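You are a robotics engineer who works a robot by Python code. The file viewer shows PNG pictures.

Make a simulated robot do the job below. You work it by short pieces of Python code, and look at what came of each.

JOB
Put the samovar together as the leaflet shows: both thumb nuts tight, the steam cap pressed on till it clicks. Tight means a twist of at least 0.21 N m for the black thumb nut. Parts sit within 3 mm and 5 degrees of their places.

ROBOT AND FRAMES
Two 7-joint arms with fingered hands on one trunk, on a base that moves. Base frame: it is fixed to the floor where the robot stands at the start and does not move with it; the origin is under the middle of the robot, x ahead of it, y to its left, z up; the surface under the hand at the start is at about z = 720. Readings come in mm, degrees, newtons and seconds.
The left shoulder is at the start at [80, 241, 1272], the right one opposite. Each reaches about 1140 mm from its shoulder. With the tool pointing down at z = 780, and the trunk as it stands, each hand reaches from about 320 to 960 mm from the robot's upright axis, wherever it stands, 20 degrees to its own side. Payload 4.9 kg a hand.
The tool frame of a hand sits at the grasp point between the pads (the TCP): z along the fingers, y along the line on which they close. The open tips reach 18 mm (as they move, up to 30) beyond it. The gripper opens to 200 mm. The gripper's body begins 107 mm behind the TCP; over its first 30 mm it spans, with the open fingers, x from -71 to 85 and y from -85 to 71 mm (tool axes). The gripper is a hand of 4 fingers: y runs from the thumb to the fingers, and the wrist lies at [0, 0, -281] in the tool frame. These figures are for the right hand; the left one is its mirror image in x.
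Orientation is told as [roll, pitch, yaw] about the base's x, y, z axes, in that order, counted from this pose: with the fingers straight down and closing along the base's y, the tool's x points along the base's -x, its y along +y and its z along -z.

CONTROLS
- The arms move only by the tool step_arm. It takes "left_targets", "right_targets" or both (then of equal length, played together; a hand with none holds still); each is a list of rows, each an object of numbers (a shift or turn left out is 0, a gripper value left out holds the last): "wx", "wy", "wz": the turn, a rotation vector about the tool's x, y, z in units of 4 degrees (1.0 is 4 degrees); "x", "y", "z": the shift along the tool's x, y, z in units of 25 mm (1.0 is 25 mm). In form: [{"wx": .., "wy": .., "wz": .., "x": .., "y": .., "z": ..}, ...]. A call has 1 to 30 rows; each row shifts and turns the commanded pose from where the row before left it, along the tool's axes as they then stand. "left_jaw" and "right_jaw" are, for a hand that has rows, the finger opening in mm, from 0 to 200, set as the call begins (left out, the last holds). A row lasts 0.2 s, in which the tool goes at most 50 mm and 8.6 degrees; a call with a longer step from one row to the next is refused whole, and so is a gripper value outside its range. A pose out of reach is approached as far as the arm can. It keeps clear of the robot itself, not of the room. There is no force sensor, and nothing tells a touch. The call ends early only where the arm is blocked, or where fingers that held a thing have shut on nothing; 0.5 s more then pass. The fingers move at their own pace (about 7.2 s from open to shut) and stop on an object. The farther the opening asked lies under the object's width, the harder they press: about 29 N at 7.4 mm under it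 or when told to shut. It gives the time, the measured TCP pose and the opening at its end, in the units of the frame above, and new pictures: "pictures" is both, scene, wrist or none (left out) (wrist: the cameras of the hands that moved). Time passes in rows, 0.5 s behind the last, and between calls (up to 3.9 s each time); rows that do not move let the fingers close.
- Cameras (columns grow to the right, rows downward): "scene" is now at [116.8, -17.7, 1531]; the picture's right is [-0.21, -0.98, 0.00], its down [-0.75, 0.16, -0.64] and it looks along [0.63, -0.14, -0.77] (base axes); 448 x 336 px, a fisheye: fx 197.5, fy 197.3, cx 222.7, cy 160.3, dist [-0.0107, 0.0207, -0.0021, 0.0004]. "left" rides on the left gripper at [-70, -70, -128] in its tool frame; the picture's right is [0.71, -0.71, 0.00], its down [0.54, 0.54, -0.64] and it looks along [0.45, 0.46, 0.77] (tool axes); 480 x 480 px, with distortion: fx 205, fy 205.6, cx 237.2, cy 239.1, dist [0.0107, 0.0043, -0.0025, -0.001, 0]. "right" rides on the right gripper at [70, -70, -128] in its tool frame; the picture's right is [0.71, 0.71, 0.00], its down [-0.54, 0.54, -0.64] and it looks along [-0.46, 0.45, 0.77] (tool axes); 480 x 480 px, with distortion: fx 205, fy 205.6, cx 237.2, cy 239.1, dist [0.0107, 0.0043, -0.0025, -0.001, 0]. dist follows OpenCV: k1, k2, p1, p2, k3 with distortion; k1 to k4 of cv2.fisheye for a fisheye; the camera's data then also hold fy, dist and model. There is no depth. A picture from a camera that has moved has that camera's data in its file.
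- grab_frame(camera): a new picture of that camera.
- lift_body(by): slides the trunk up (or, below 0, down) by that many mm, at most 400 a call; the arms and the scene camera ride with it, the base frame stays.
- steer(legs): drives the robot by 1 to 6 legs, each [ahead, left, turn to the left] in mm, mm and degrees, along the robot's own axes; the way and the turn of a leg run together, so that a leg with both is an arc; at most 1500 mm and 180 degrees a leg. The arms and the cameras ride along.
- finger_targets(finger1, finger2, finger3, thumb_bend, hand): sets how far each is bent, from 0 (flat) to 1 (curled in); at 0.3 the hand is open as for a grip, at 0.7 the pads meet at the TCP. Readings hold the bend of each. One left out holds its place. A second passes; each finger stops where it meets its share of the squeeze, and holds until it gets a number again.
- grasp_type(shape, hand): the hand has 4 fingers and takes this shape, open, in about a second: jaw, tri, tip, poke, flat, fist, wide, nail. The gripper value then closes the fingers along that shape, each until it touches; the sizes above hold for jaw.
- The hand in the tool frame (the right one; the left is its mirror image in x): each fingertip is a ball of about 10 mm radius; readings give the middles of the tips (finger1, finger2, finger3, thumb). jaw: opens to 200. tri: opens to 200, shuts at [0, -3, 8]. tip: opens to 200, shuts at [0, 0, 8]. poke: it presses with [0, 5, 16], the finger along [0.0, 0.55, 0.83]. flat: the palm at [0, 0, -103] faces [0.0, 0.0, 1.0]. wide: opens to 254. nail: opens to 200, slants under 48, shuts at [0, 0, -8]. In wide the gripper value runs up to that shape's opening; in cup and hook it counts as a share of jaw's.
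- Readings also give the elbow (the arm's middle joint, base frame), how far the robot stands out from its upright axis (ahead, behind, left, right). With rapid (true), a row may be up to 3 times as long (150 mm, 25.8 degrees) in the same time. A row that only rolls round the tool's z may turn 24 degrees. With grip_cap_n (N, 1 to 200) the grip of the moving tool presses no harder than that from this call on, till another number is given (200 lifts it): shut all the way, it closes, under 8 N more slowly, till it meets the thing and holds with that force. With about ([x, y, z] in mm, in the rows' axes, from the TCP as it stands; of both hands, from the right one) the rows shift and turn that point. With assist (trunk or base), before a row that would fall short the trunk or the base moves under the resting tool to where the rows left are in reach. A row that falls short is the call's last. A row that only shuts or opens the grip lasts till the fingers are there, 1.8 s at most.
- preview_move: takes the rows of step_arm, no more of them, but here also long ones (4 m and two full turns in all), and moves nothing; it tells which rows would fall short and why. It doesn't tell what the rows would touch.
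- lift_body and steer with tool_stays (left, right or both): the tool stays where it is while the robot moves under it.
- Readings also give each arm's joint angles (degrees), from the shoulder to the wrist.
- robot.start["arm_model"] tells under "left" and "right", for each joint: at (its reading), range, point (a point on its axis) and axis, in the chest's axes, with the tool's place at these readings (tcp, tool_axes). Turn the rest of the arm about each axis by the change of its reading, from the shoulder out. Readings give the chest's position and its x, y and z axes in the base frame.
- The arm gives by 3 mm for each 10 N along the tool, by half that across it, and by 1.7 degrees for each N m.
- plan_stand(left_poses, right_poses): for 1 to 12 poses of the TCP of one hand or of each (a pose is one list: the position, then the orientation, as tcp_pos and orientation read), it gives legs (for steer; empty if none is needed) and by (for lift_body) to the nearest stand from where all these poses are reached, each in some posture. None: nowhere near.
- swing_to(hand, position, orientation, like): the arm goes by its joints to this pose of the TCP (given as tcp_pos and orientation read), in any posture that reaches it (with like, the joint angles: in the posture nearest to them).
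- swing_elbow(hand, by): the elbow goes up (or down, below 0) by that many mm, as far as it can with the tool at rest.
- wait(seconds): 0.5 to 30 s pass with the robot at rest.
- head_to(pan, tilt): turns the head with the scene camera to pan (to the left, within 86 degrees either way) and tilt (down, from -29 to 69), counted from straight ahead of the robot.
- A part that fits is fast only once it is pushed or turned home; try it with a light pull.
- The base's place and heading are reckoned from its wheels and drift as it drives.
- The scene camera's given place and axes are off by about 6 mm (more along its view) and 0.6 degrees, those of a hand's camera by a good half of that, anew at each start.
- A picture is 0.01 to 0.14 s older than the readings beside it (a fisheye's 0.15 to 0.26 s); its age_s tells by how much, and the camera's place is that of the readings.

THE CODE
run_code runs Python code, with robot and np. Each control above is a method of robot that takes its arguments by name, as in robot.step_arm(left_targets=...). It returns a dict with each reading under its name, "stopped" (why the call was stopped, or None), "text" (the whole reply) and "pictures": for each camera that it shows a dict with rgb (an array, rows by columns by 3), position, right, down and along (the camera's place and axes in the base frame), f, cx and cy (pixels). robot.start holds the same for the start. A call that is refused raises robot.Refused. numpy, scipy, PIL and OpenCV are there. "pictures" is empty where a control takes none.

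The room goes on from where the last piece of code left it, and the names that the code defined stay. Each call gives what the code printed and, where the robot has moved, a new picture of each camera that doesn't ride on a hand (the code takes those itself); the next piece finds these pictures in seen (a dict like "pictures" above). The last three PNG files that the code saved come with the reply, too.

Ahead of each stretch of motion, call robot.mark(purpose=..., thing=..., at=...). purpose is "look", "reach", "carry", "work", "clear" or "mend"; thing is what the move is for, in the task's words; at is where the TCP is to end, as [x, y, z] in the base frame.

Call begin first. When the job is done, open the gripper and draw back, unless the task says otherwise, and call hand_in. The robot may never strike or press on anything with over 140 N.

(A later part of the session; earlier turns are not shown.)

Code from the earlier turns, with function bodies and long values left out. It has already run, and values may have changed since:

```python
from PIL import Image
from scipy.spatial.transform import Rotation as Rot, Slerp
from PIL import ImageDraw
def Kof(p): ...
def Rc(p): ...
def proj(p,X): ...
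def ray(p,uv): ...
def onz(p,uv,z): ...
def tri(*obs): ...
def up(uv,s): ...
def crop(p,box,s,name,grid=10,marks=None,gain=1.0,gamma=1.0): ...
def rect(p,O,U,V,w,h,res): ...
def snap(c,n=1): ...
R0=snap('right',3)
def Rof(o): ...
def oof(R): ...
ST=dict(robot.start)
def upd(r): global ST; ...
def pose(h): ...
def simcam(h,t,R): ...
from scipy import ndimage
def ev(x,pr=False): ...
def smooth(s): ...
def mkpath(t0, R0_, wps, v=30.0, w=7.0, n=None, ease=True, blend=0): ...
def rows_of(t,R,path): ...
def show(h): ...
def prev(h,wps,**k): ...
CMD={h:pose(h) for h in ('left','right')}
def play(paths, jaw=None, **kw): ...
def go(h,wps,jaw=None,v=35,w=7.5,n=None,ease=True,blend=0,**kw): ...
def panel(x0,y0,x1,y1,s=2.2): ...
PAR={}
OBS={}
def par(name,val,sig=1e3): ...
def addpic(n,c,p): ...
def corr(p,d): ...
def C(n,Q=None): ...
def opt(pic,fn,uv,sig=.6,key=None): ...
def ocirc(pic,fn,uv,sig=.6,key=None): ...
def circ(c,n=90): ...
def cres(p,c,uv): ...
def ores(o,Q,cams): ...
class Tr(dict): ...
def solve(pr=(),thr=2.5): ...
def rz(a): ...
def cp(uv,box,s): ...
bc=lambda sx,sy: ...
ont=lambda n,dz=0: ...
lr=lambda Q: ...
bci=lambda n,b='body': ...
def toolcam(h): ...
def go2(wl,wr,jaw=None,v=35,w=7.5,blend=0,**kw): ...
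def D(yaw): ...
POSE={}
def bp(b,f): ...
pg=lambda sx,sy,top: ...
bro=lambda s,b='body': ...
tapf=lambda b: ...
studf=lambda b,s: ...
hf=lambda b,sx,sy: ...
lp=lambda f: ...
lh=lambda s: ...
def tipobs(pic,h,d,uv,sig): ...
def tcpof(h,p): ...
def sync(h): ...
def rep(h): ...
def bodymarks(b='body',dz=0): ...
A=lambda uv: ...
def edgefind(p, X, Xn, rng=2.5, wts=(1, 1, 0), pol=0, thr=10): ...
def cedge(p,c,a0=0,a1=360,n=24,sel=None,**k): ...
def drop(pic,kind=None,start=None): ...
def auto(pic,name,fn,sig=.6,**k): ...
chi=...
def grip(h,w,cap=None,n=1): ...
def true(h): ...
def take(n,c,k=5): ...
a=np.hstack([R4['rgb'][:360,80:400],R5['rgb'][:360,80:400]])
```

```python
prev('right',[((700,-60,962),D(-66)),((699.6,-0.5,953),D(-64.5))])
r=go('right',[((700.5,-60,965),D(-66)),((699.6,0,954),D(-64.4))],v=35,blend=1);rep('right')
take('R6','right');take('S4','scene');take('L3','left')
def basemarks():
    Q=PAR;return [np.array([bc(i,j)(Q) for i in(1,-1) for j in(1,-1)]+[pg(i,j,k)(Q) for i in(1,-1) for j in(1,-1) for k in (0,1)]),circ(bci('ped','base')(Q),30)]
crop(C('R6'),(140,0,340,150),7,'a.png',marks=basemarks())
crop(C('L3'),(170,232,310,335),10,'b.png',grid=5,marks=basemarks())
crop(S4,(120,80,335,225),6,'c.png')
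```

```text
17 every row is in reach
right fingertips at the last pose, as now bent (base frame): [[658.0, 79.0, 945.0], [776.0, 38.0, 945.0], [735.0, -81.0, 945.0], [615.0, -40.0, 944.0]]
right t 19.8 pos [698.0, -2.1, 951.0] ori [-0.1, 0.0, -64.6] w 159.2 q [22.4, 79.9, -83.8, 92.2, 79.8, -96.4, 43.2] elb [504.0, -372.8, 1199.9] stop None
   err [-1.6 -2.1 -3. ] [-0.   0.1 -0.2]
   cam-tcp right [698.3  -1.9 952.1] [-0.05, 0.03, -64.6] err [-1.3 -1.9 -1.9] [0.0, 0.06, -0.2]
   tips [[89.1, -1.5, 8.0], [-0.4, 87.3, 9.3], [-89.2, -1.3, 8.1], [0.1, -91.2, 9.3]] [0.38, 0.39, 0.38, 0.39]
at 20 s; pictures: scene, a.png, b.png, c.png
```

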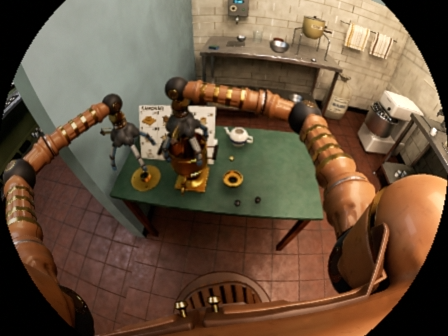

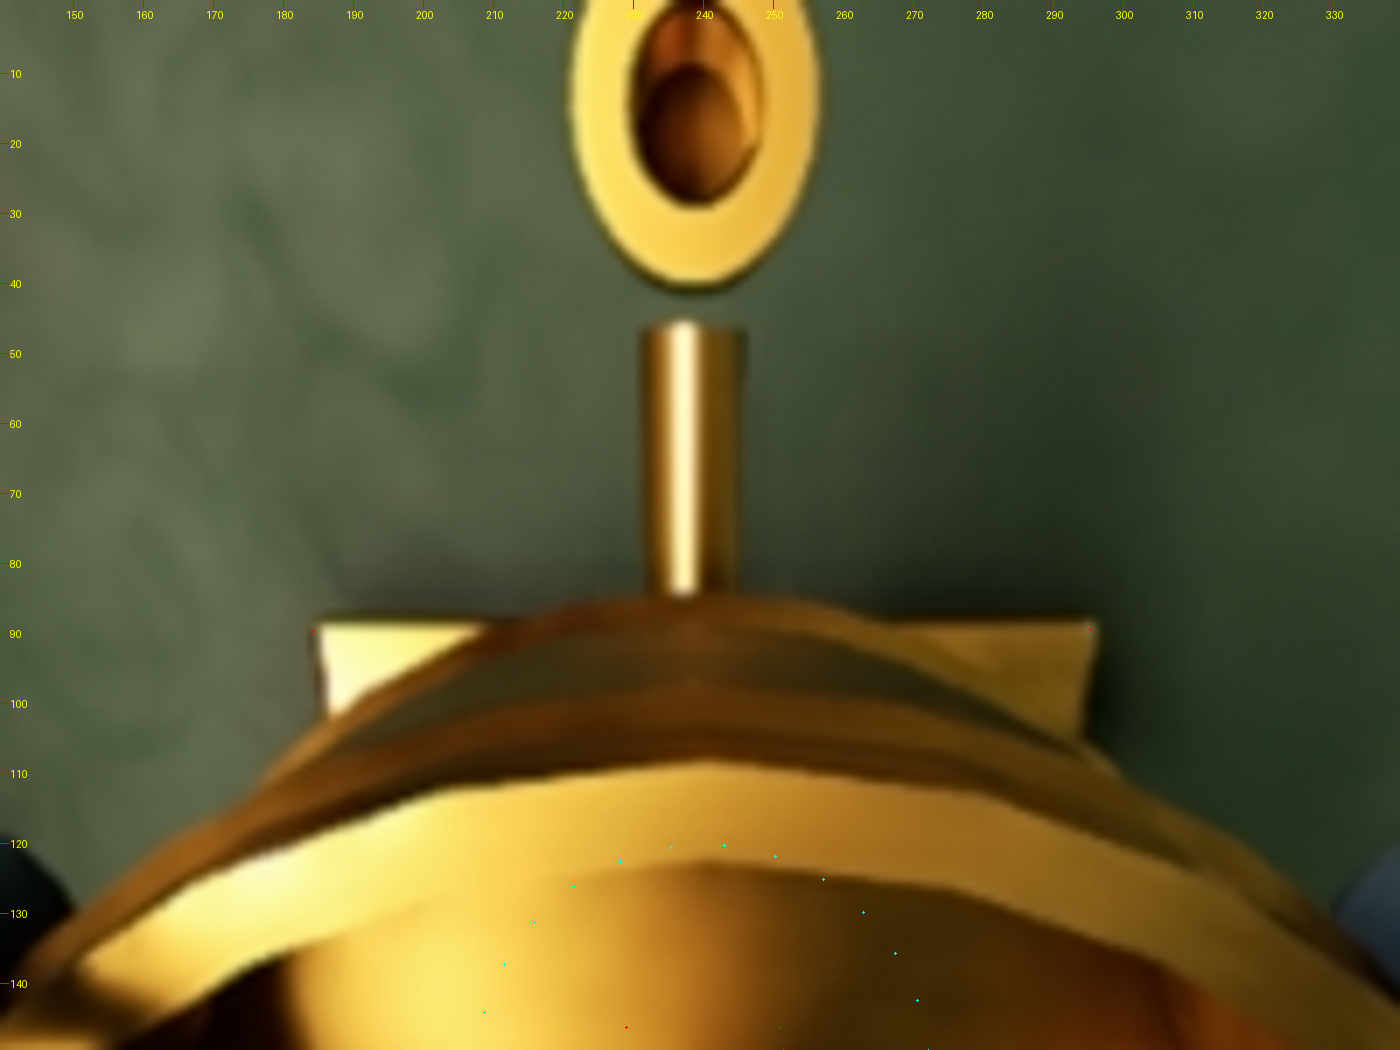

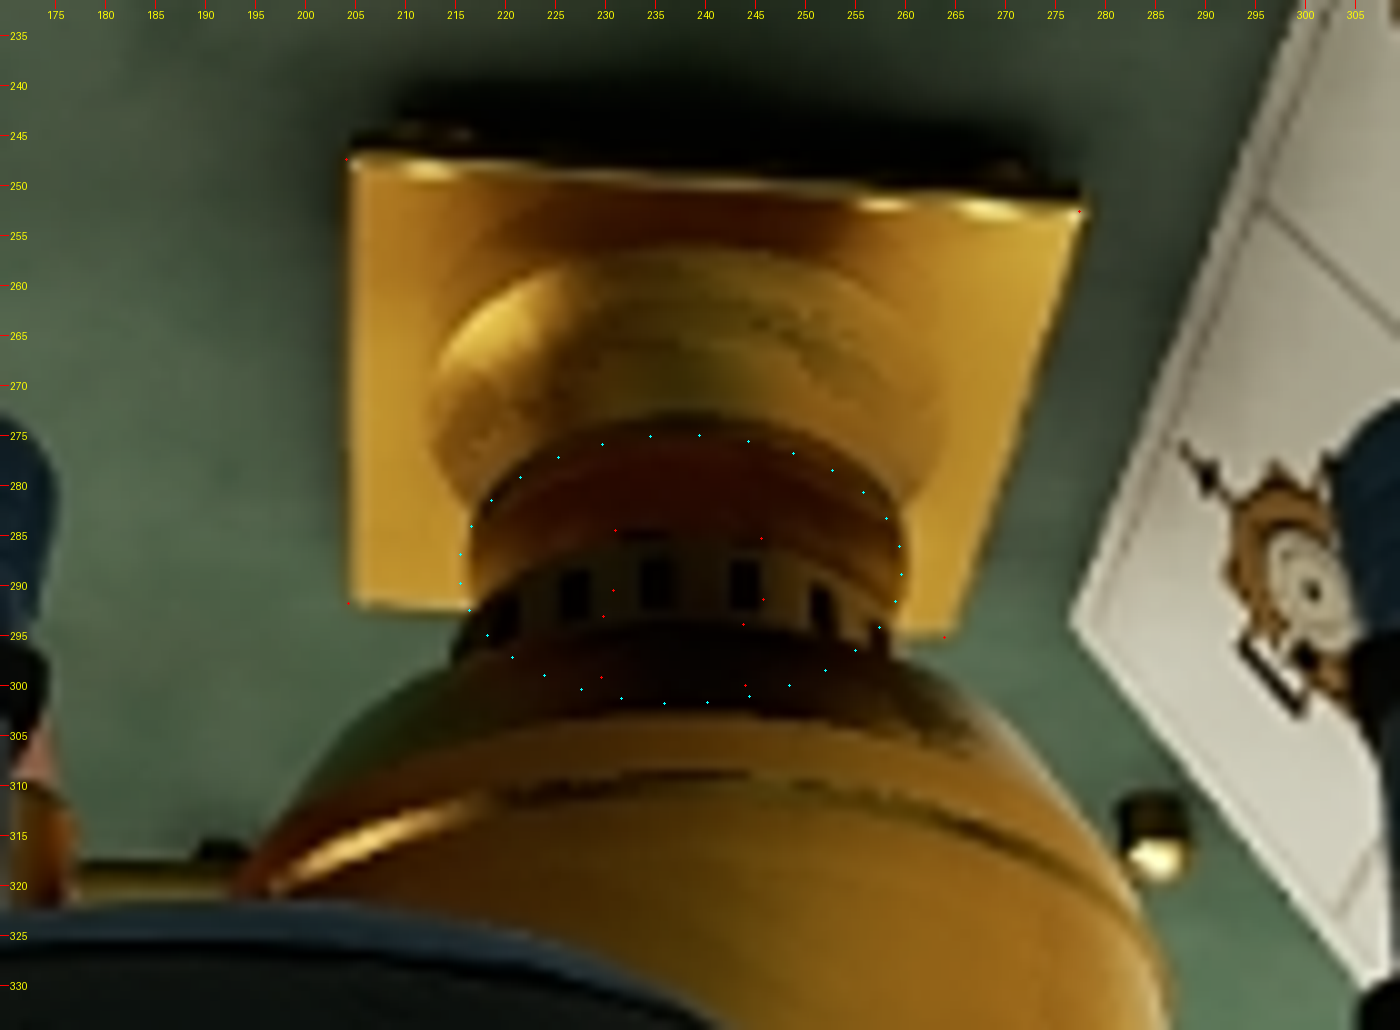

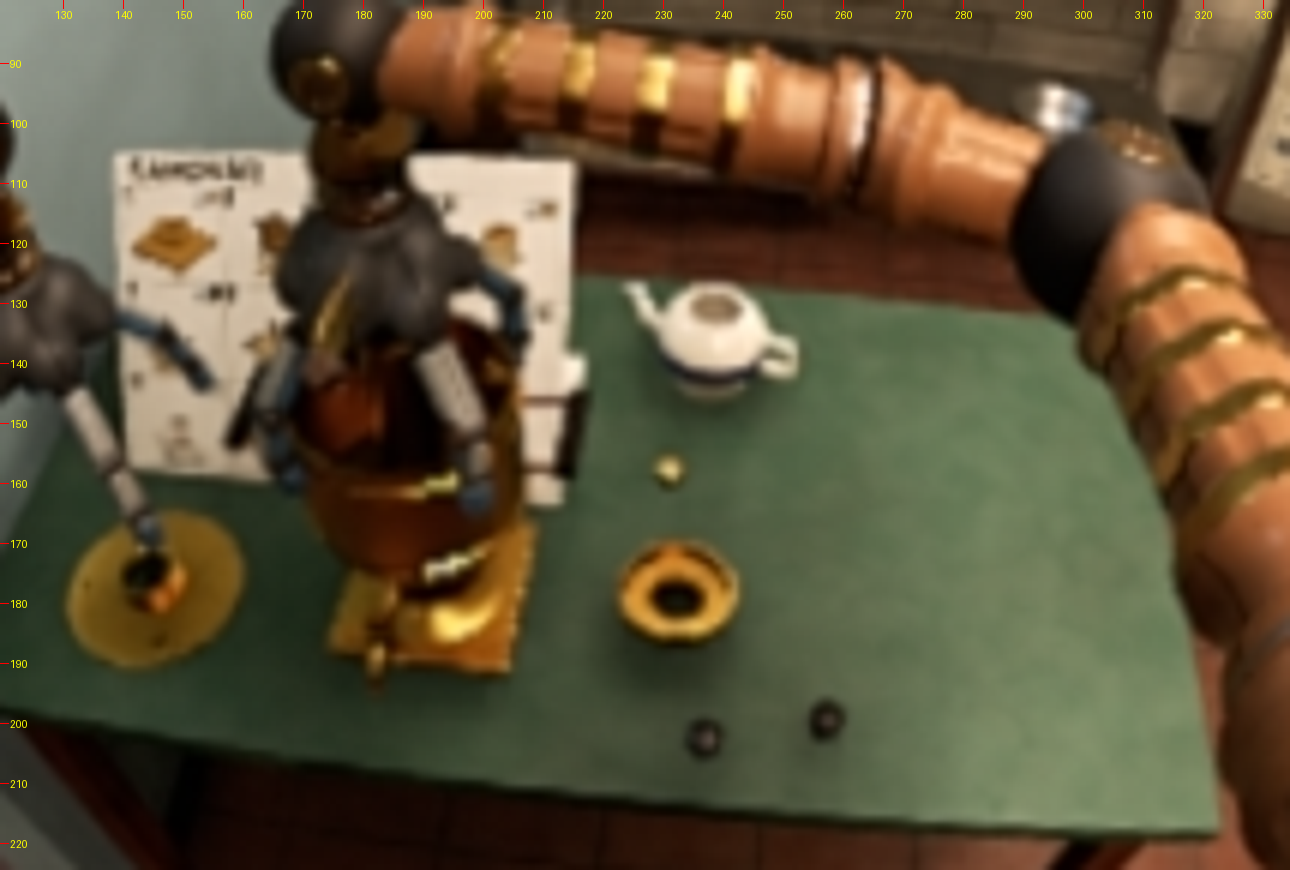

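```python
def Tof(v,z0=720.):
    R=Rot.from_euler('xy',v[3:5],degrees=True).as_matrix()@rz(v[5]);return R,np.array(v[:3])-R@np.array([0,0,z0])
def camin(cam,v,z0=720.):
    R,t=Tof(v,z0);q=dict(cam);q['position']=R.T@(cam['position']-t)
    for k in('right','down','along'): q[k]=R.T@cam[k]
    return q
def w_(v,X,z0=720.): R,t=Tof(v,z0);return np.array(X,float)@R.T+t
def autoR(pic,name,obj,fn,sig=.6,z0=720.,uv=None,**k):
    c=camin(C(pic),PAR[obj],z0)
    if uv is None: uv=cedge(c,fn(PAR),**k)
    if len(uv): OBS[(pic,'a',name)]=('g',pic,lambda Q,cam,uv:cres(camin(cam,Q[obj],z0),fn(Q),uv),np.array(uv,float),sig)
    print(pic,name,len(uv),cres(c,fn(PAR),uv).round(1) if len(uv) else '')
def optR(pic,obj,fn,uv,sig=.5,z0=720.): opt(pic,lambda Q:w_(Q[obj],fn(Q),z0),uv,sig)
par('b2',[697,-2,804,0,0,-19.5],np.array([50,50,50,1,1,10]))
Lro=lambda s:(lambda Q:np.r_[0,0,Q['brim'][0],Q['brim'][1]+s*Q['brimw'][0]])
Lch=lambda Q:np.r_[0,0,Q['bchim'][0],Q['chin'][0]]
Lbe=lambda Q:np.r_[0,0,Q['bbead']]
par('tapr',[14]);Ltp=lambda Q:np.r_[-Q['btap'][0],0,Q['btap'][1],Q['tapr'][0]]
tapc=lambda b:(lambda Q:np.r_[tapf(b)(Q),Q['tapr'][0]])
A=lambda uv:cp(uv,(140,0),7)
opt('R6',bc(-1,-1),A((316,622)),.4);opt('R6',bc(-1,1),A((1098,621)),.4)
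A=lambda uv:cp(uv,(170,232),10)
opt('L3',bc(-1,1),A((349,159)),.4);opt('L3',bc(1,1),A((1086,210)),.4);opt('L3',bc(-1,-1),A((350,607)),.4);opt('L3',bc(1,-1),A((952,636)),.4);opt('L3',ont('lBR',2),A((1068,623)))
par('foot',[45])
autoR('L3','foot','b2',lambda Q:np.r_[0,0,720,Q['foot'][0]],uv=A([(455,632),(490,588),(540,556),(660,528),(790,555),(850,590),(885,630)]),sig=.6)
for it in range(2):
    for n in('R2','R3','R4'): auto(n,'tp',tapc('body'),pol=-1,n=12,sig=.5)
    auto('R4','ro',bro(1),pol=-1,rng=3,sel=lambda u,v:v<255);auto('R4','ri',bro(-1),pol=1,rng=3,sel=lambda u,v:145<v<260 or (v>293 and not 197<u<288));auto('R4','ch',chi('body'),pol=1,n=12)
    autoR('R6','tp','b2',Ltp,pol=-1,n=12,sig=.5)
    autoR('R6','ro','b2',Lro(1),pol=-1,rng=3,sel=lambda u,v:v<255);autoR('R6','ri','b2',Lro(-1),pol=1,rng=3,sel=lambda u,v:145<v<260 or (v>293 and not 197<u<288));autoR('R6','ch','b2',Lch,pol=1,n=12)
    auto('L3','lr',lr,pol=-1,n=16)
    solve(['cam_left','cam_right','zt','base','ped','peg','body','b2','foot','brim','btap','tapr','bchim'] if it else [])
```

```text
L3 foot 7 [-0.1 -0.7 -1.2 -1.7 -0.9 -0.5 -0.2]
R2 tp 11 [1.2 1.6 1.6 2.2 2.4 1.7 1.1 1.1 1.3 1.5 1.5]
R3 tp 0 
R4 tp 3 [2.3 2.  2.2]
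R4 ro 9 [-1.6 -1.2 -1.6 -1.4 -0.5 -0.9  0.7 -0.2 -0.2]
R4 ri 9 [-1.4 -2.  -1.7  0.  -0.2 -0.2  0.2 -0.2 -0.3]
R4 ch 12 [-1.6 -2.1 -1.   0.3  1.   0.7 -0.3  0.8 -0.2 -0.7 -1.4 -1.1]
R6 tp 3 [2.  1.7 1.9]
R6 ro 10 [-0.   0.8  1.5  2.2  2.5  1.5  2.2  0.4 -0.5 -2.3]
R6 ri 10 [ 0.3  0.3  1.   1.2  0.7  1.3  0.5  0.5  0.4 -0.4]
R6 ch 12 [-0.7 -0.8 -1.2 -0.   0.4  0.9 -0.4  0.   0.5 -0.2 -1.4 -0.5]
L3 lr 15 [-0.6 -0.3 -0.1  0.5  0.6  0.9  0.8  0.6  0.8  0.2  0.2 -0.  -0.4 -0.5 -0.5]
 res ('R6', 'a', 'ro') [-0.5  0.   0.4  0.3  0.5 -0.5  0.4  0.2 -0.2 -1.8]
rms 0.57
R2 tp 12 [-0.2  0.1 -0.1  0.   0.3  0.3  0.  -0.3 -0.2 -0.1  0.  -0.1]
R3 tp 8 [-0.   0.1 -0.1  0.2  0.3  0.3  0.  -0. ]
R4 tp 8 [-0.1  0.1  0.3 -0.1 -0.1 -0.1 -0.1  0. ]
R4 ro 9 [-0.1  0.3  0.  -0.2  0.3 -0.5  0.8 -0.2 -0.1]
R4 ri 9 [ 0.1 -0.4 -0.2  0.  -0.2 -0.1  0.2  0.1  0.3]
R4 ch 12 [-0.1 -0.3 -0.3  0.   0.4 -0.1 -1.2  0.4  0.2  0.1 -0.4 -0. ]
R6 tp 7 [ 0.5  0.6  0.4  0.2 -0.2 -0.   0.2]
R6 ro 10 [-0.5  0.   0.4  0.2  0.4 -0.6  0.3  0.4 -0.3 -1.8]
R6 ri 11 [ 0.3 -0.2  0.3  0.2 -0.7  0.  -0.3  0.5  0.8  0.1 -2.7]
R6 ch 11 [-0.1 -0.3 -0.8  0.1  0.2 -1.2 -0.8  0.1  0.2 -0.7  0.1]
L3 lr 15 [-0.1 -0.1  0.   0.2  0.   0.2  0.   0.   0.1 -0.1  0.1  0.2 -0.  -0.  -0. ]
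 res ('R6', 'a', 'ro') [-0.5  0.   0.5  0.3  0.5 -0.5  0.3  0.5 -0.2 -1.7]
 res ('R6', 'a', 'ri') [ 0.3 -0.2  0.3  0.2 -0.6  0.  -0.3  0.6  0.9  0.2 -2.6]
rms 0.6
cam_left [-1.75, 3.06, 3.38, 0.16, -0.1, -0.05] +- [0.59, 0.73, 0.84, 0.11, 0.12, 0.1]
cam_right [-2.53, -0.59, 2.74, -0.05, -0.1, 0.07] +- [0.44, 0.67, 0.87, 0.1, 0.09, 0.1]
zt [721.27] +- [1.33]
base [699.48, -0.15, -19.36] +- [0.55, 0.61, 0.16]
ped [781.34, 45.84] +- [1.11, 0.39]
peg [14.92, 795.94] +- [0.32, 1.19]
body [712.97, -512.6, -54.08] +- [0.61, 0.63, 0.14]
b2 [696.61, -3.09, 803.31, -0.18, 0.16, -19.55] +- [0.71, 0.69, 0.64, 0.16, 0.13, 0.19]
foot [46.21] +- [1.06]
brim [893.28, 79.89] +- [1.13, 0.36]
btap [121.79, 782.25] +- [0.55, 2.5]
tapr [12.25] +- [0.13]
bchim [942.92, 22.0] +- [1.04, 1000.0]
at 20 s; pictures: none, as the robot has not moved
```

```python
def nudge(h,d,rot=(0,0,0),about=None):
    t,R=CMD[h];M=Rot.from_rotvec(np.radians(rot)).as_matrix();a=t if about is None else np.array(about,float)
    return a+M@(t-a)+np.array(d,float),M@R
r=go('right',[nudge('right',(2.9,2.9,-5.5),(.18,-.16,.2),PAR['b2'][:3])],n=2);rep('right')
take('R7','right');take('L4','left')
def corner(pic,X,Xa,Xb,fr=(.03,.12),pa=0,pb=0,rng=2):
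    p=C(pic);L=[]
    for Y,po in((Xa,pa),(Xb,pb)):
        s=np.linspace(*fr,7)[:,None];uv=edgefind(p,X+(Y-X)*s,X+(Y-X)*(s+.01),rng=rng,pol=po,thr=6)
        d=np.diff(proj(p,[X,X+(Y-X)*fr[1]]),axis=0)[0];d/=np.linalg.norm(d);n=np.array([-d[1],d[0]]);L.append((n,np.median(uv@n)))
    return np.linalg.solve([L[0][0],L[1][0]],[L[0][1],L[1][1]])
def basecorner(pic,i,j,fr=(.02,.1),B=None):
    B=B or bc
    uv=corner(pic,B(i,j)(PAR),B(-i,j)(PAR),B(i,-j)(PAR),fr);opt(pic,B(i,j),uv,.4,key=(pic,'bc',str((i,j))));print(pic,i,j,uv,uv-proj(C(pic),B(i,j)(PAR))[0])
par('b3',PAR['b2']+[2.9,2.9,-5.5,.18,-.16,.2],np.array([50,50,50,1,1,10]))
import io,contextlib
quiet=lambda:contextlib.redirect_stdout(io.StringIO())
def bodyinhand(pic,o):
    autoR(pic,'tp',o,Ltp,pol=-1,n=12,sig=.5)
    autoR(pic,'ro',o,Lro(1),pol=-1,rng=3,sel=lambda u,v:v<245);autoR(pic,'ri',o,Lro(-1),pol=1,rng=3,sel=lambda u,v:145<v<260 or (v>293 and not 197<u<288));autoR(pic,'ch',o,Lch,pol=1,n=12)
for j in(1,-1): basecorner('R7',-1,j)
for i in(1,-1):
    for j in(1,-1): basecorner('L4',i,j,(.02,.08))
with quiet(): bodyinhand('R7','b3');auto('L4','lr',lr,pol=-1,n=16)
solve(['base','b3'])
crop(C('L4'),(190,252,290,322),14,'b.png',grid=5,gamma=.6,marks=[circ(bci('ped','base')(PAR),40),w_(PAR['b3'],circ([0,0,720,PAR['foot'][0]],40))])
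```

```text
right t 20.6 pos [701.3, -0.7, 947.9] ori [-0.2, -0.1, -64.2] w 159.2 q [22.0, 79.6, -84.0, 91.6, 79.5, -96.1, 42.5] elb [504.8, -367.5, 1197.3] stop None
   err [-0.8 -3.1 -0.6] [-0.4  0.3 -0. ]
   cam-tcp right [701.9  -0.3 947.6] [-0.18, -0.08, -64.16] err [-0.2 -2.7 -0.9] [-0.33, 0.29, 0.04]
   tips [[89.1, -1.5, 8.0], [-0.4, 87.3, 9.3], [-89.2, -1.3, 8.1], [0.1, -91.2, 9.3]] [0.38, 0.39, 0.38, 0.39]
R7 -1 1 [295.8  88.8] [-0.1  1.8]
R7 -1 -1 [183.   87.8] [0.9 1.8]
L4 1 1 [278.1 252.3] [ 0.4 -0.5]
L4 1 -1 [264.7 294.8] [ 0.5 -0.6]
L4 -1 1 [204.7 247.1] [ 0.6 -0.5]
L4 -1 -1 [204.8 291.9] [ 0.5 -0.2]
 res ('R6', 'a', 'ro') [-0.4  0.1  0.5  0.3  0.5 -0.5  0.4  0.5 -0.2 -1.7]
 res ('R6', 'a', 'ri') [ 0.3 -0.2  0.3  0.2 -0.7 -0.  -0.3  0.5  0.8  0.2 -2.6]
 res ('R7', 'a', 'ro') [-0.3  0.4 -4.5  0.1  0.1]
rms 0.67
base [699.98, -0.15, -19.35] +- [0.51, 0.54, 0.13]
b3 [698.8, -0.88, 798.55, -0.16, 0.19, -18.94] +- [0.74, 0.67, 0.69, 0.17, 0.15, 0.19]
at 21 s; pictures: scene, b.png
```

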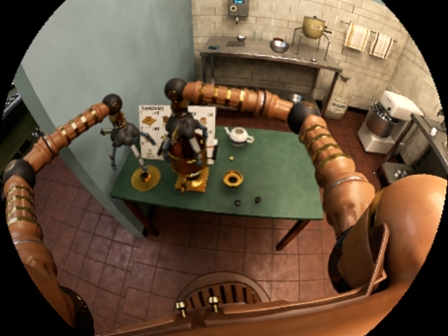

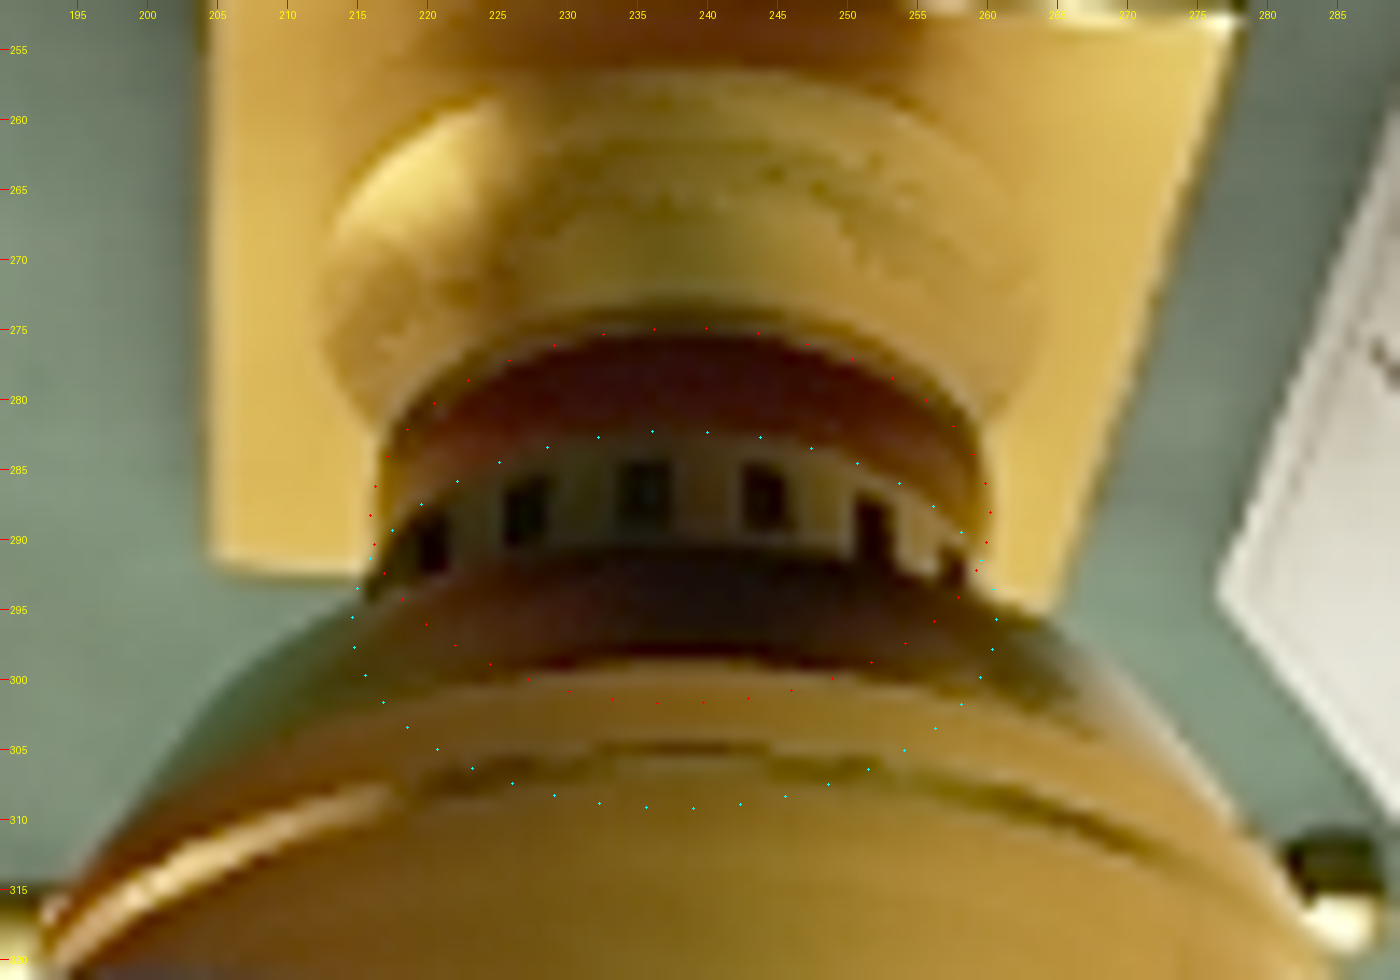

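```python
z0=true('right')[0][2]
r=play({'right':[nudge('right',(1.2,.7,-dz),(0,0,-.3)) for dz in (1.5,4,7,10)]});rep('right')
z1=true('right')[0][2];print('dz',z1-z0)
take('L5','left');take('R8','right')
crop(C('L5'),(190,252,290,322),12,'b.png',grid=5,gamma=.6,marks=[circ(bci('ped','base')(PAR),40),circ([*PAR['base'][:2],PAR['b3'][2]-10,PAR['foot'][0]],40)])
```

```text
right t 21.8 pos [703.6, 2.0, 935.3] ori [0.0, 0.1, -64.6] w 159.2 q [21.9, 78.8, -84.4, 91.0, 78.6, -95.4, 42.6] elb [500.4, -367.4, 1189.9] stop None
   err [ 0.3 -1.1 -3.2] [-0.1  0.2 -0.1]
   cam-tcp right [703.4   1.6 935.1] [-0.0, 0.15, -64.61] err [ 0.2 -1.6 -3.4] [-0.05, 0.23, -0.1]
   tips [[89.0, -2.2, 7.8], [-0.4, 87.3, 9.3], [-89.5, -1.7, 8.2], [0.1, -91.2, 9.3]] [0.38, 0.39, 0.38, 0.39]
dz -12.562702343352726
at 22 s; pictures: scene, b.png
```

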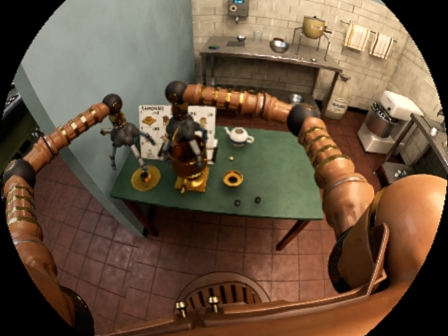

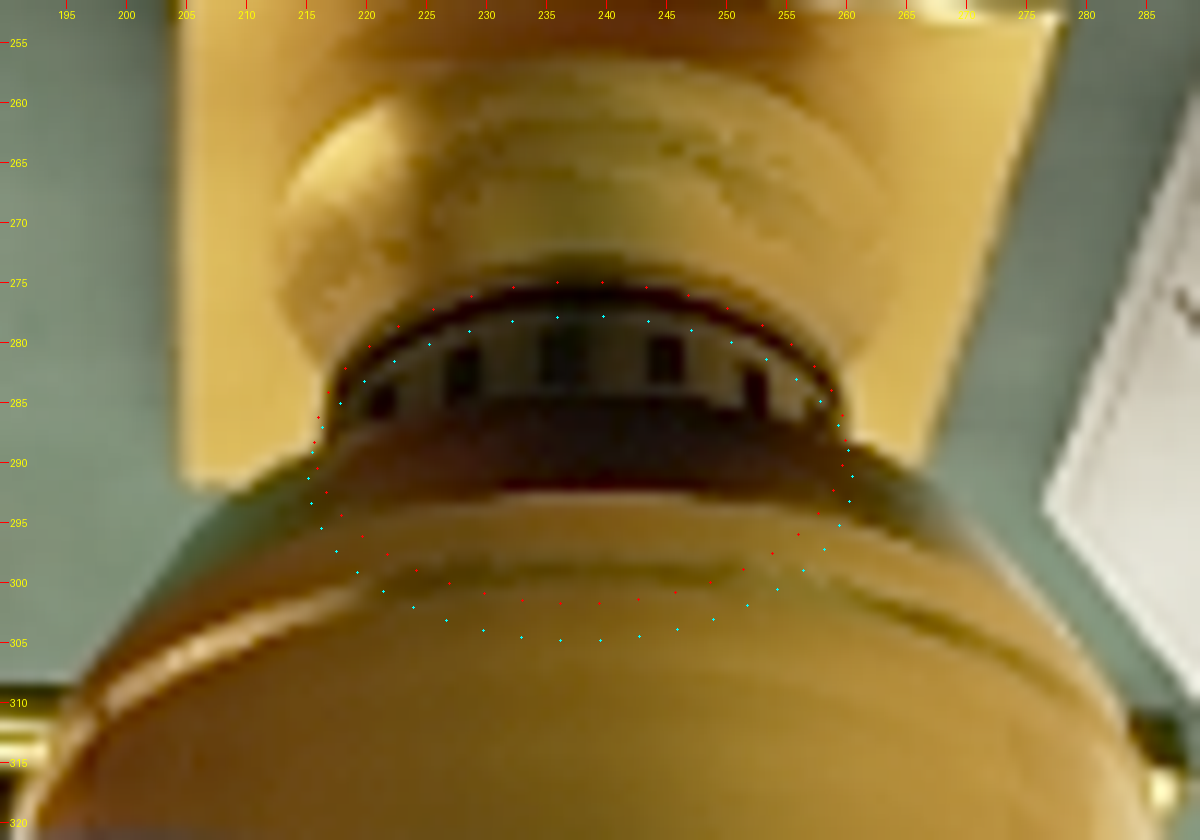

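```python
r=play({'right':[nudge('right',(-1,-.5,-dz)) for dz in (4,8,11,13)]});rep('right')
take('L6','left');take('R9','right')
crop(C('L6'),(190,252,290,322),12,'b.png',grid=5,gamma=.6,marks=[circ(bci('ped','base')(PAR),40)])
crop(R0,(140,250,230,345),10,'a.png',gamma=.7)
```

```text
right t 22.8 pos [701.6, 0.8, 931.2] ori [0.2, 0.0, -64.6] w 159.1 q [21.9, 78.5, -85.1, 90.9, 78.1, -94.7, 42.6] elb [500.3, -365.4, 1189.6] stop None
   err [-0.7 -1.8  5.7] [-0.1 -0.  -0.1]
   cam-tcp right [702.    0.9 930.8] [0.18, -0.07, -64.61] err [-0.3 -1.8  5.3] [-0.16, -0.03, -0.11]
   tips [[89.0, -2.2, 7.8], [-0.4, 87.3, 9.3], [-89.5, -1.7, 8.2], [0.1, -92.9, 9.4]] [0.38, 0.39, 0.38, 0.39]
at 23 s; pictures: scene, b.png, a.png
```

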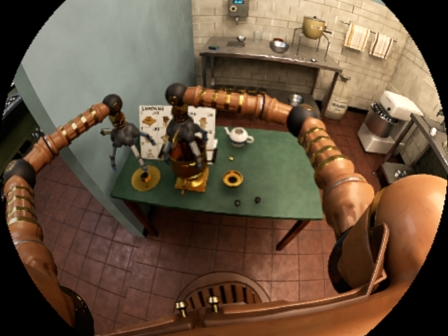

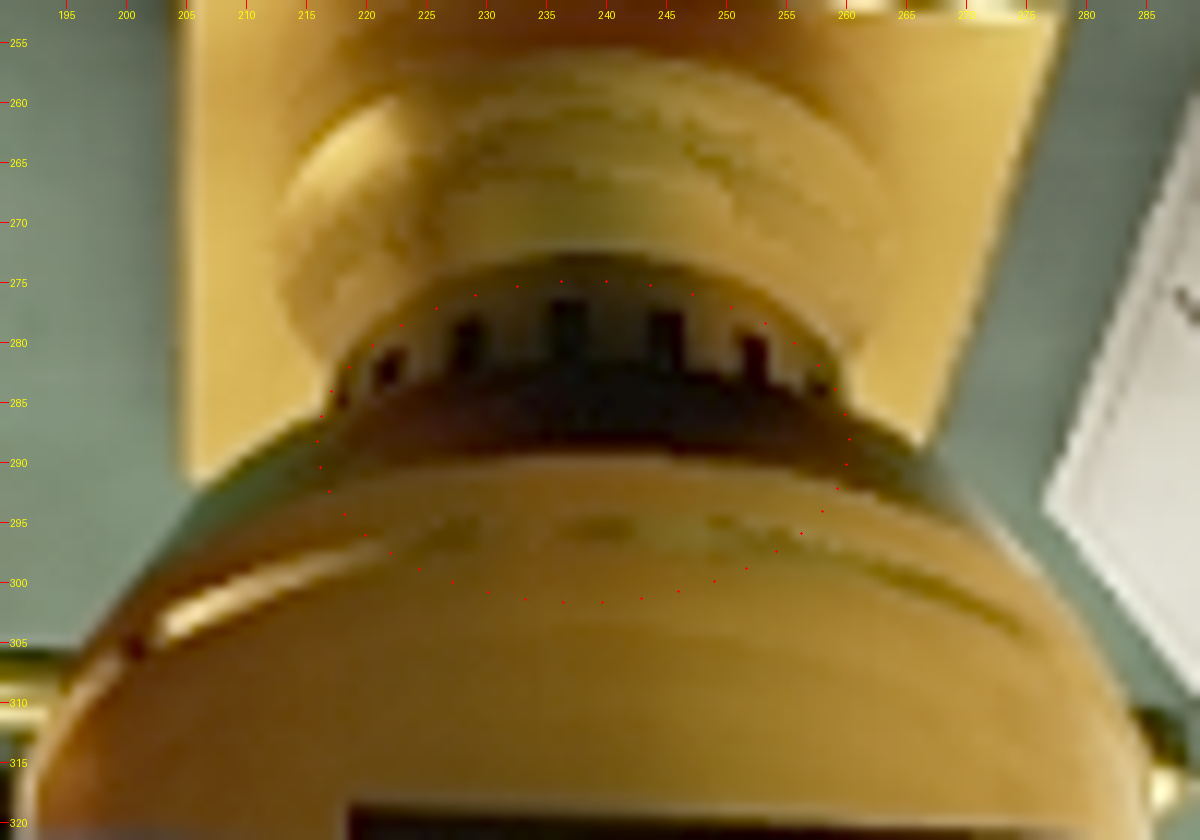

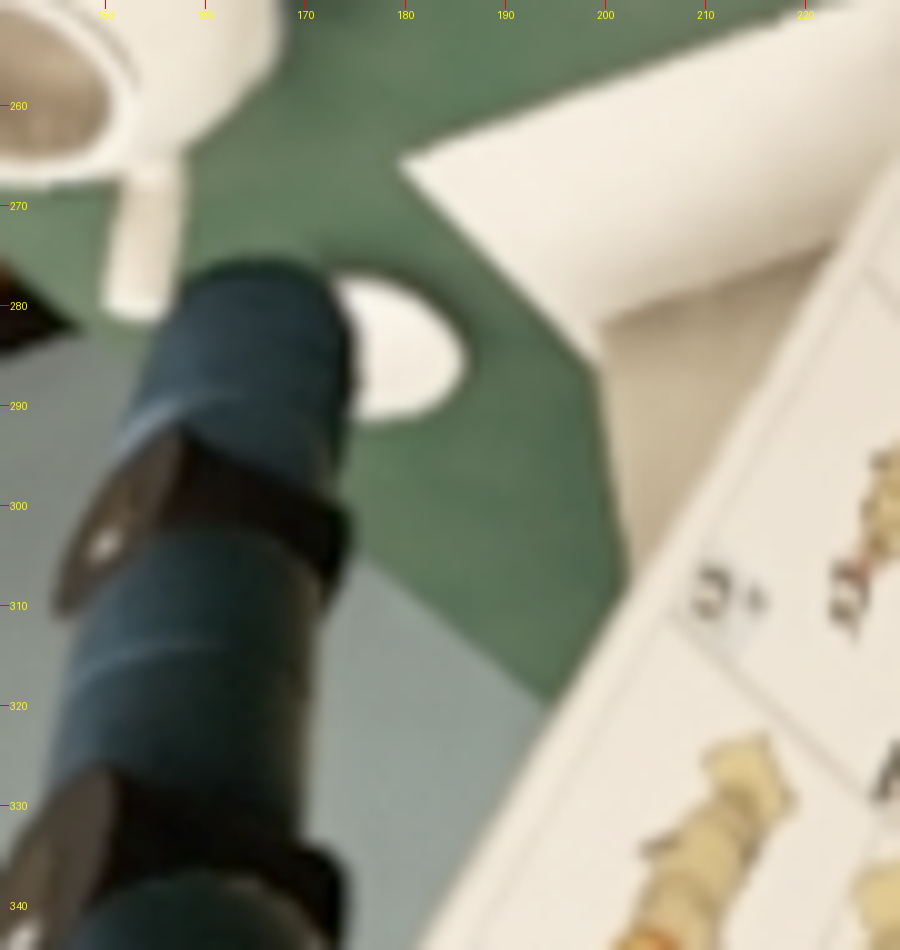

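```python
def ortho(n,x0=1350,y0=520,w=1300,h=1050,res=2,z=721):
    c=C(n);a=rect(c,(x0,y0,z),(0,-1,0),(-1,0,0),w,h,res)
    gx,gy=np.meshgrid(np.arange(0,w,res),np.arange(0,h,res));X=np.stack([x0-gy,y0-gx,gx*0+z],-1)
    a[((X-c['position'])@c['along'])<20]=0
    im=Image.fromarray(a);d=ImageDraw.Draw(im);st=100 if w>400 else 10
    for x in range(int(x0//st*st),int(x0-h),-st): d.text((2,(x0-x)/res-5),str(x),fill=(255,255,0))
    for y in range(int(y0//st*st),int(y0-w),-st): d.text(((y0-y)/res-8,2),str(y),fill=(255,255,0))
    d.text((30,20),n,fill=(255,0,0))
    return np.array(im)
Image.fromarray(np.vstack([np.hstack([ortho('R0'),ortho('R2')]),np.hstack([ortho('S4'),ortho('L0')])])).save('a.png')
```

```text
at 23 s; pictures: a.png
```

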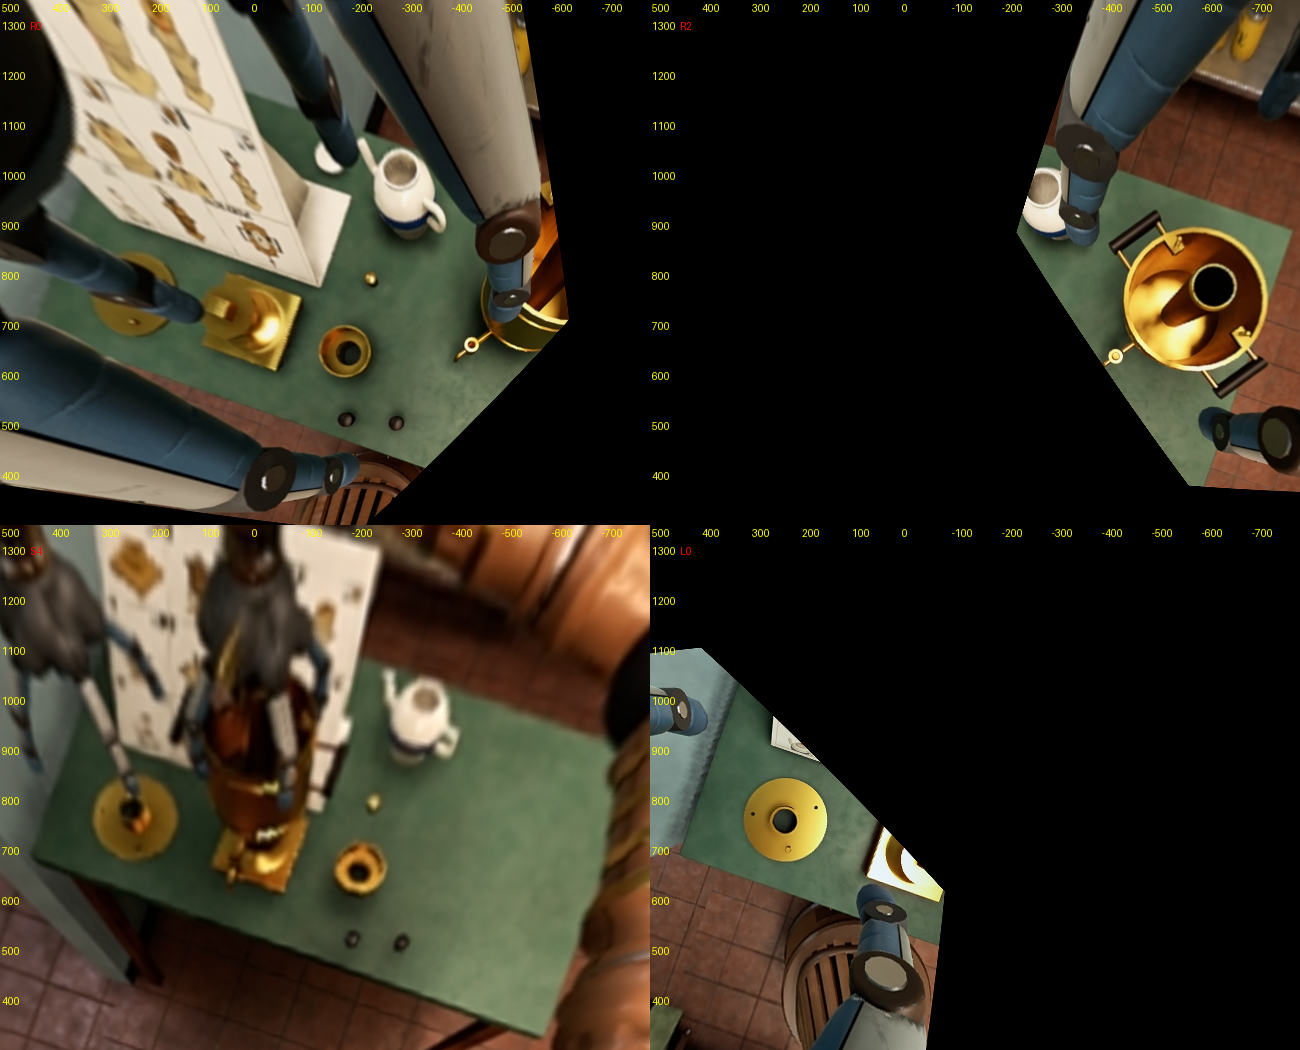

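```python
robot.mark(purpose='clear',thing='samovar body',at=[700,0,1045])
r=play({'right':[nudge('right',(-1.5,-.5,dz)) for dz in (3,5,5,5)]},jaw={'right':186})
r=go('right',[((700,0,1045),D(-64.5))],v=28);rep('right')
take('R10','right')
crop(C('R10'),(100,0,380,260),4,'a.png',grid=20,marks=basemarks())
prev('right',[((520,-100,1045),D(0)),((380,-130,960),D(45))])
prev('left',[((765,275,1050),D(121))])
```

```text
right t 24.1 pos [699.4, 0.8, 929.1] ori [0.1, 0.0, -64.6] w 184.7 q [22.1, 78.3, -85.1, 91.3, 78.0, -94.9, 42.7] elb [501.5, -366.9, 1183.4] stop None
   err [-1.4 -1.3 -1.4] [-0.1  0.1 -0.1]
right t 26.1 pos [699.7, -0.8, 1042.1] ori [0.1, 0.0, -64.6] w 187.6 q [21.6, 85.9, -78.5, 91.7, 85.8, -101.4, 43.9] elb [511.2, -368.7, 1248.4] stop None
   err [-0.3 -0.8 -2.9] [ 0.  -0.1 -0.1]
   cam-tcp right [ 700.3   -1.7 1042.4] [0.11, -0.01, -64.63] err [ 0.3 -1.7 -2.6] [0.04, -0.11, -0.13]
   tips [[103.0, -0.2, 7.2], [-0.2, 103.4, 9.1], [-102.6, 0.5, 8.2], [-0.8, -102.8, 9.2]] [0.33, 0.33, 0.33, 0.33]
18 right hand would fall short: row 18 (row 18: joint 4 at its end (1 is at the shoulder); short by 9.0 mm and 2.0 degrees; the last pose is in reach with the trunk moved by 50.0 mm; with assist the robot looks for a place from which the rows are in reach)
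right fingertips at the last pose, as now bent (base frame): [[307.0, -204.0, 954.0], [307.0, -59.0, 952.0], [453.0, -58.0, 953.0], [453.0, -204.0, 952.0]]
7 every row is in reach
left fingertips at the last pose, as now bent (base frame): [[709.0, 366.0, 1043.0], [671.0, 216.0, 1042.0], [822.0, 177.0, 1042.0], [860.0, 328.0, 1043.0]]
at 26 s; pictures: scene, a.png
```

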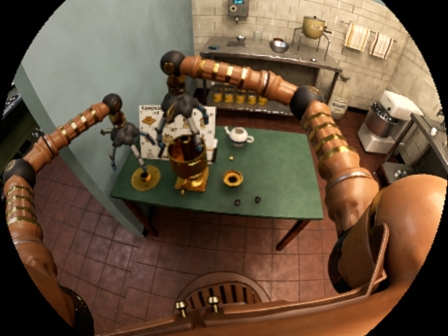

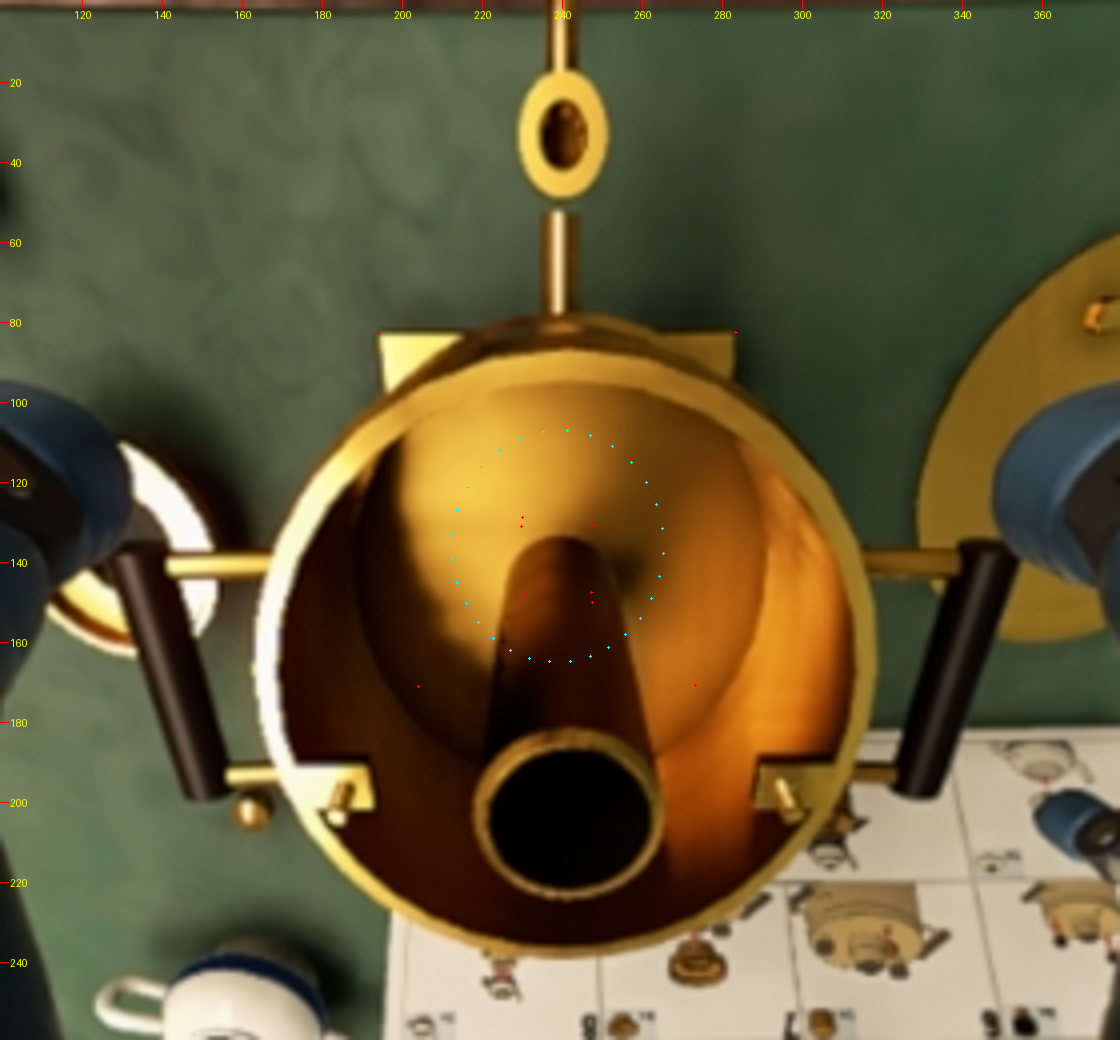

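```python
par('b4',[700,0,780.3,0,0,-19.4],np.array([50,50,50,.02,.02,10]))
OBS['b4z']=('f',None,lambda Q:Q['b4'][2]-720-(Q['ped'][0]-Q['zt'][0]),None,.2)
def bodyfar(pic,o):
    autoR(pic,'tp',o,Ltp,pol=-1,n=12,sig=.5)
    autoR(pic,'ro',o,Lro(1),pol=-1,rng=2.5,sel=lambda u,v:v<180 or u<195);autoR(pic,'ri',o,Lro(-1),pol=1,rng=2.5,sel=lambda u,v:v>120 and not 185<v<206);autoR(pic,'ch',o,Lch,pol=1,n=12)
Lst=lambda s:(lambda Q:(Q['stud'][0],s*Q['stud'][1],Q['stud'][2]))
with quiet():
    bodyfar('R10','b4')
    for j in(1,-1): basecorner('R10',-1,j,(.02,.07))
A=lambda uv:cp(uv,(100,0),4)
optR('R10','b4',Lst(-1),A((337,817)));optR('R10','b4',Lst(1),A((795,813)),.8)
par('cap',[790,-215,735]);opt('R10','cap',A((252,812)),1);opt('R0','cap',up((414,447),2),1);opt('L2','cap',up((857,945),3),1);opt('S0','cap',(230.5,158.5),1)
solve(['base','b4','zt','stud','cap','lid','lidyaw'])
robot.mark(purpose='reach',thing='tap key',at=[1000,0,1050])
r=go2([((762,255,1000),D(121)),((765,290,1050),D(121))],[((560,-90,1045),D(-15)),((420,-130,960),D(45))],blend=2)
take('R11','right');take('L7','left');take('S5','scene')
crop(C('R11'),(0,0,480,400),2,'a.png',grid=20)
crop(C('L7'),(0,0,480,400),2,'b.png',grid=20)
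print(ST['stands out'],ST['chest position'])
```

```text
res ('R6', 'a', 'ro') [-0.4  0.1  0.5  0.3  0.5 -0.5  0.4  0.5 -0.2 -1.7]
 res ('R6', 'a', 'ri') [ 0.3 -0.2  0.3  0.2 -0.7 -0.  -0.3  0.5  0.8  0.2 -2.7]
 res ('R7', 'a', 'ro') [-0.3  0.4 -4.5  0.1  0.1]
rms 0.65
base [700.08, -0.05, -19.35] +- [0.48, 0.51, 0.13]
b4 [699.85, 0.57, 781.24, -0.0, 0.0, -19.34] +- [0.66, 0.53, 0.62, 0.02, 0.02, 0.19]
zt [720.38] +- [1.13]
stud [18.05, 62.8, 908.74] +- [0.3, 0.26, 1.1]
cap [786.16, -224.8, 728.02] +- [1.82, 1.86, 2.66]
lid [761.7, 249.56] +- [0.43, 0.46]
lidyaw [5.89] +- [0.29]
left t 30.6 pos [762.3, 289.9, 1049.9] ori [0.1, 0.2, 121.4] w 200.0 q [45.8, 93.5, -86.1, 87.0, 93.3, -93.7, -107.2] elb [420.8, 532.0, 1302.6] stop None
   err [-2.7 -0.1 -0.1] [-0.2 -0.   0.4]
right t 30.6 pos [419.5, -130.5, 958.8] ori [-0.1, 0.2, 44.9] w 187.6 q [48.3, 83.7, -92.8, 143.0, 83.8, -93.6, -40.2] elb [403.8, -545.9, 1221.9] stop None
   err [-0.5 -0.5 -1.2] [-0.2  0.1 -0.1]
[872.0, 300.0, 610.0, 620.0] [5.6, 0.6, 1272.9]
at 31 s; pictures: scene, a.png, b.png
```

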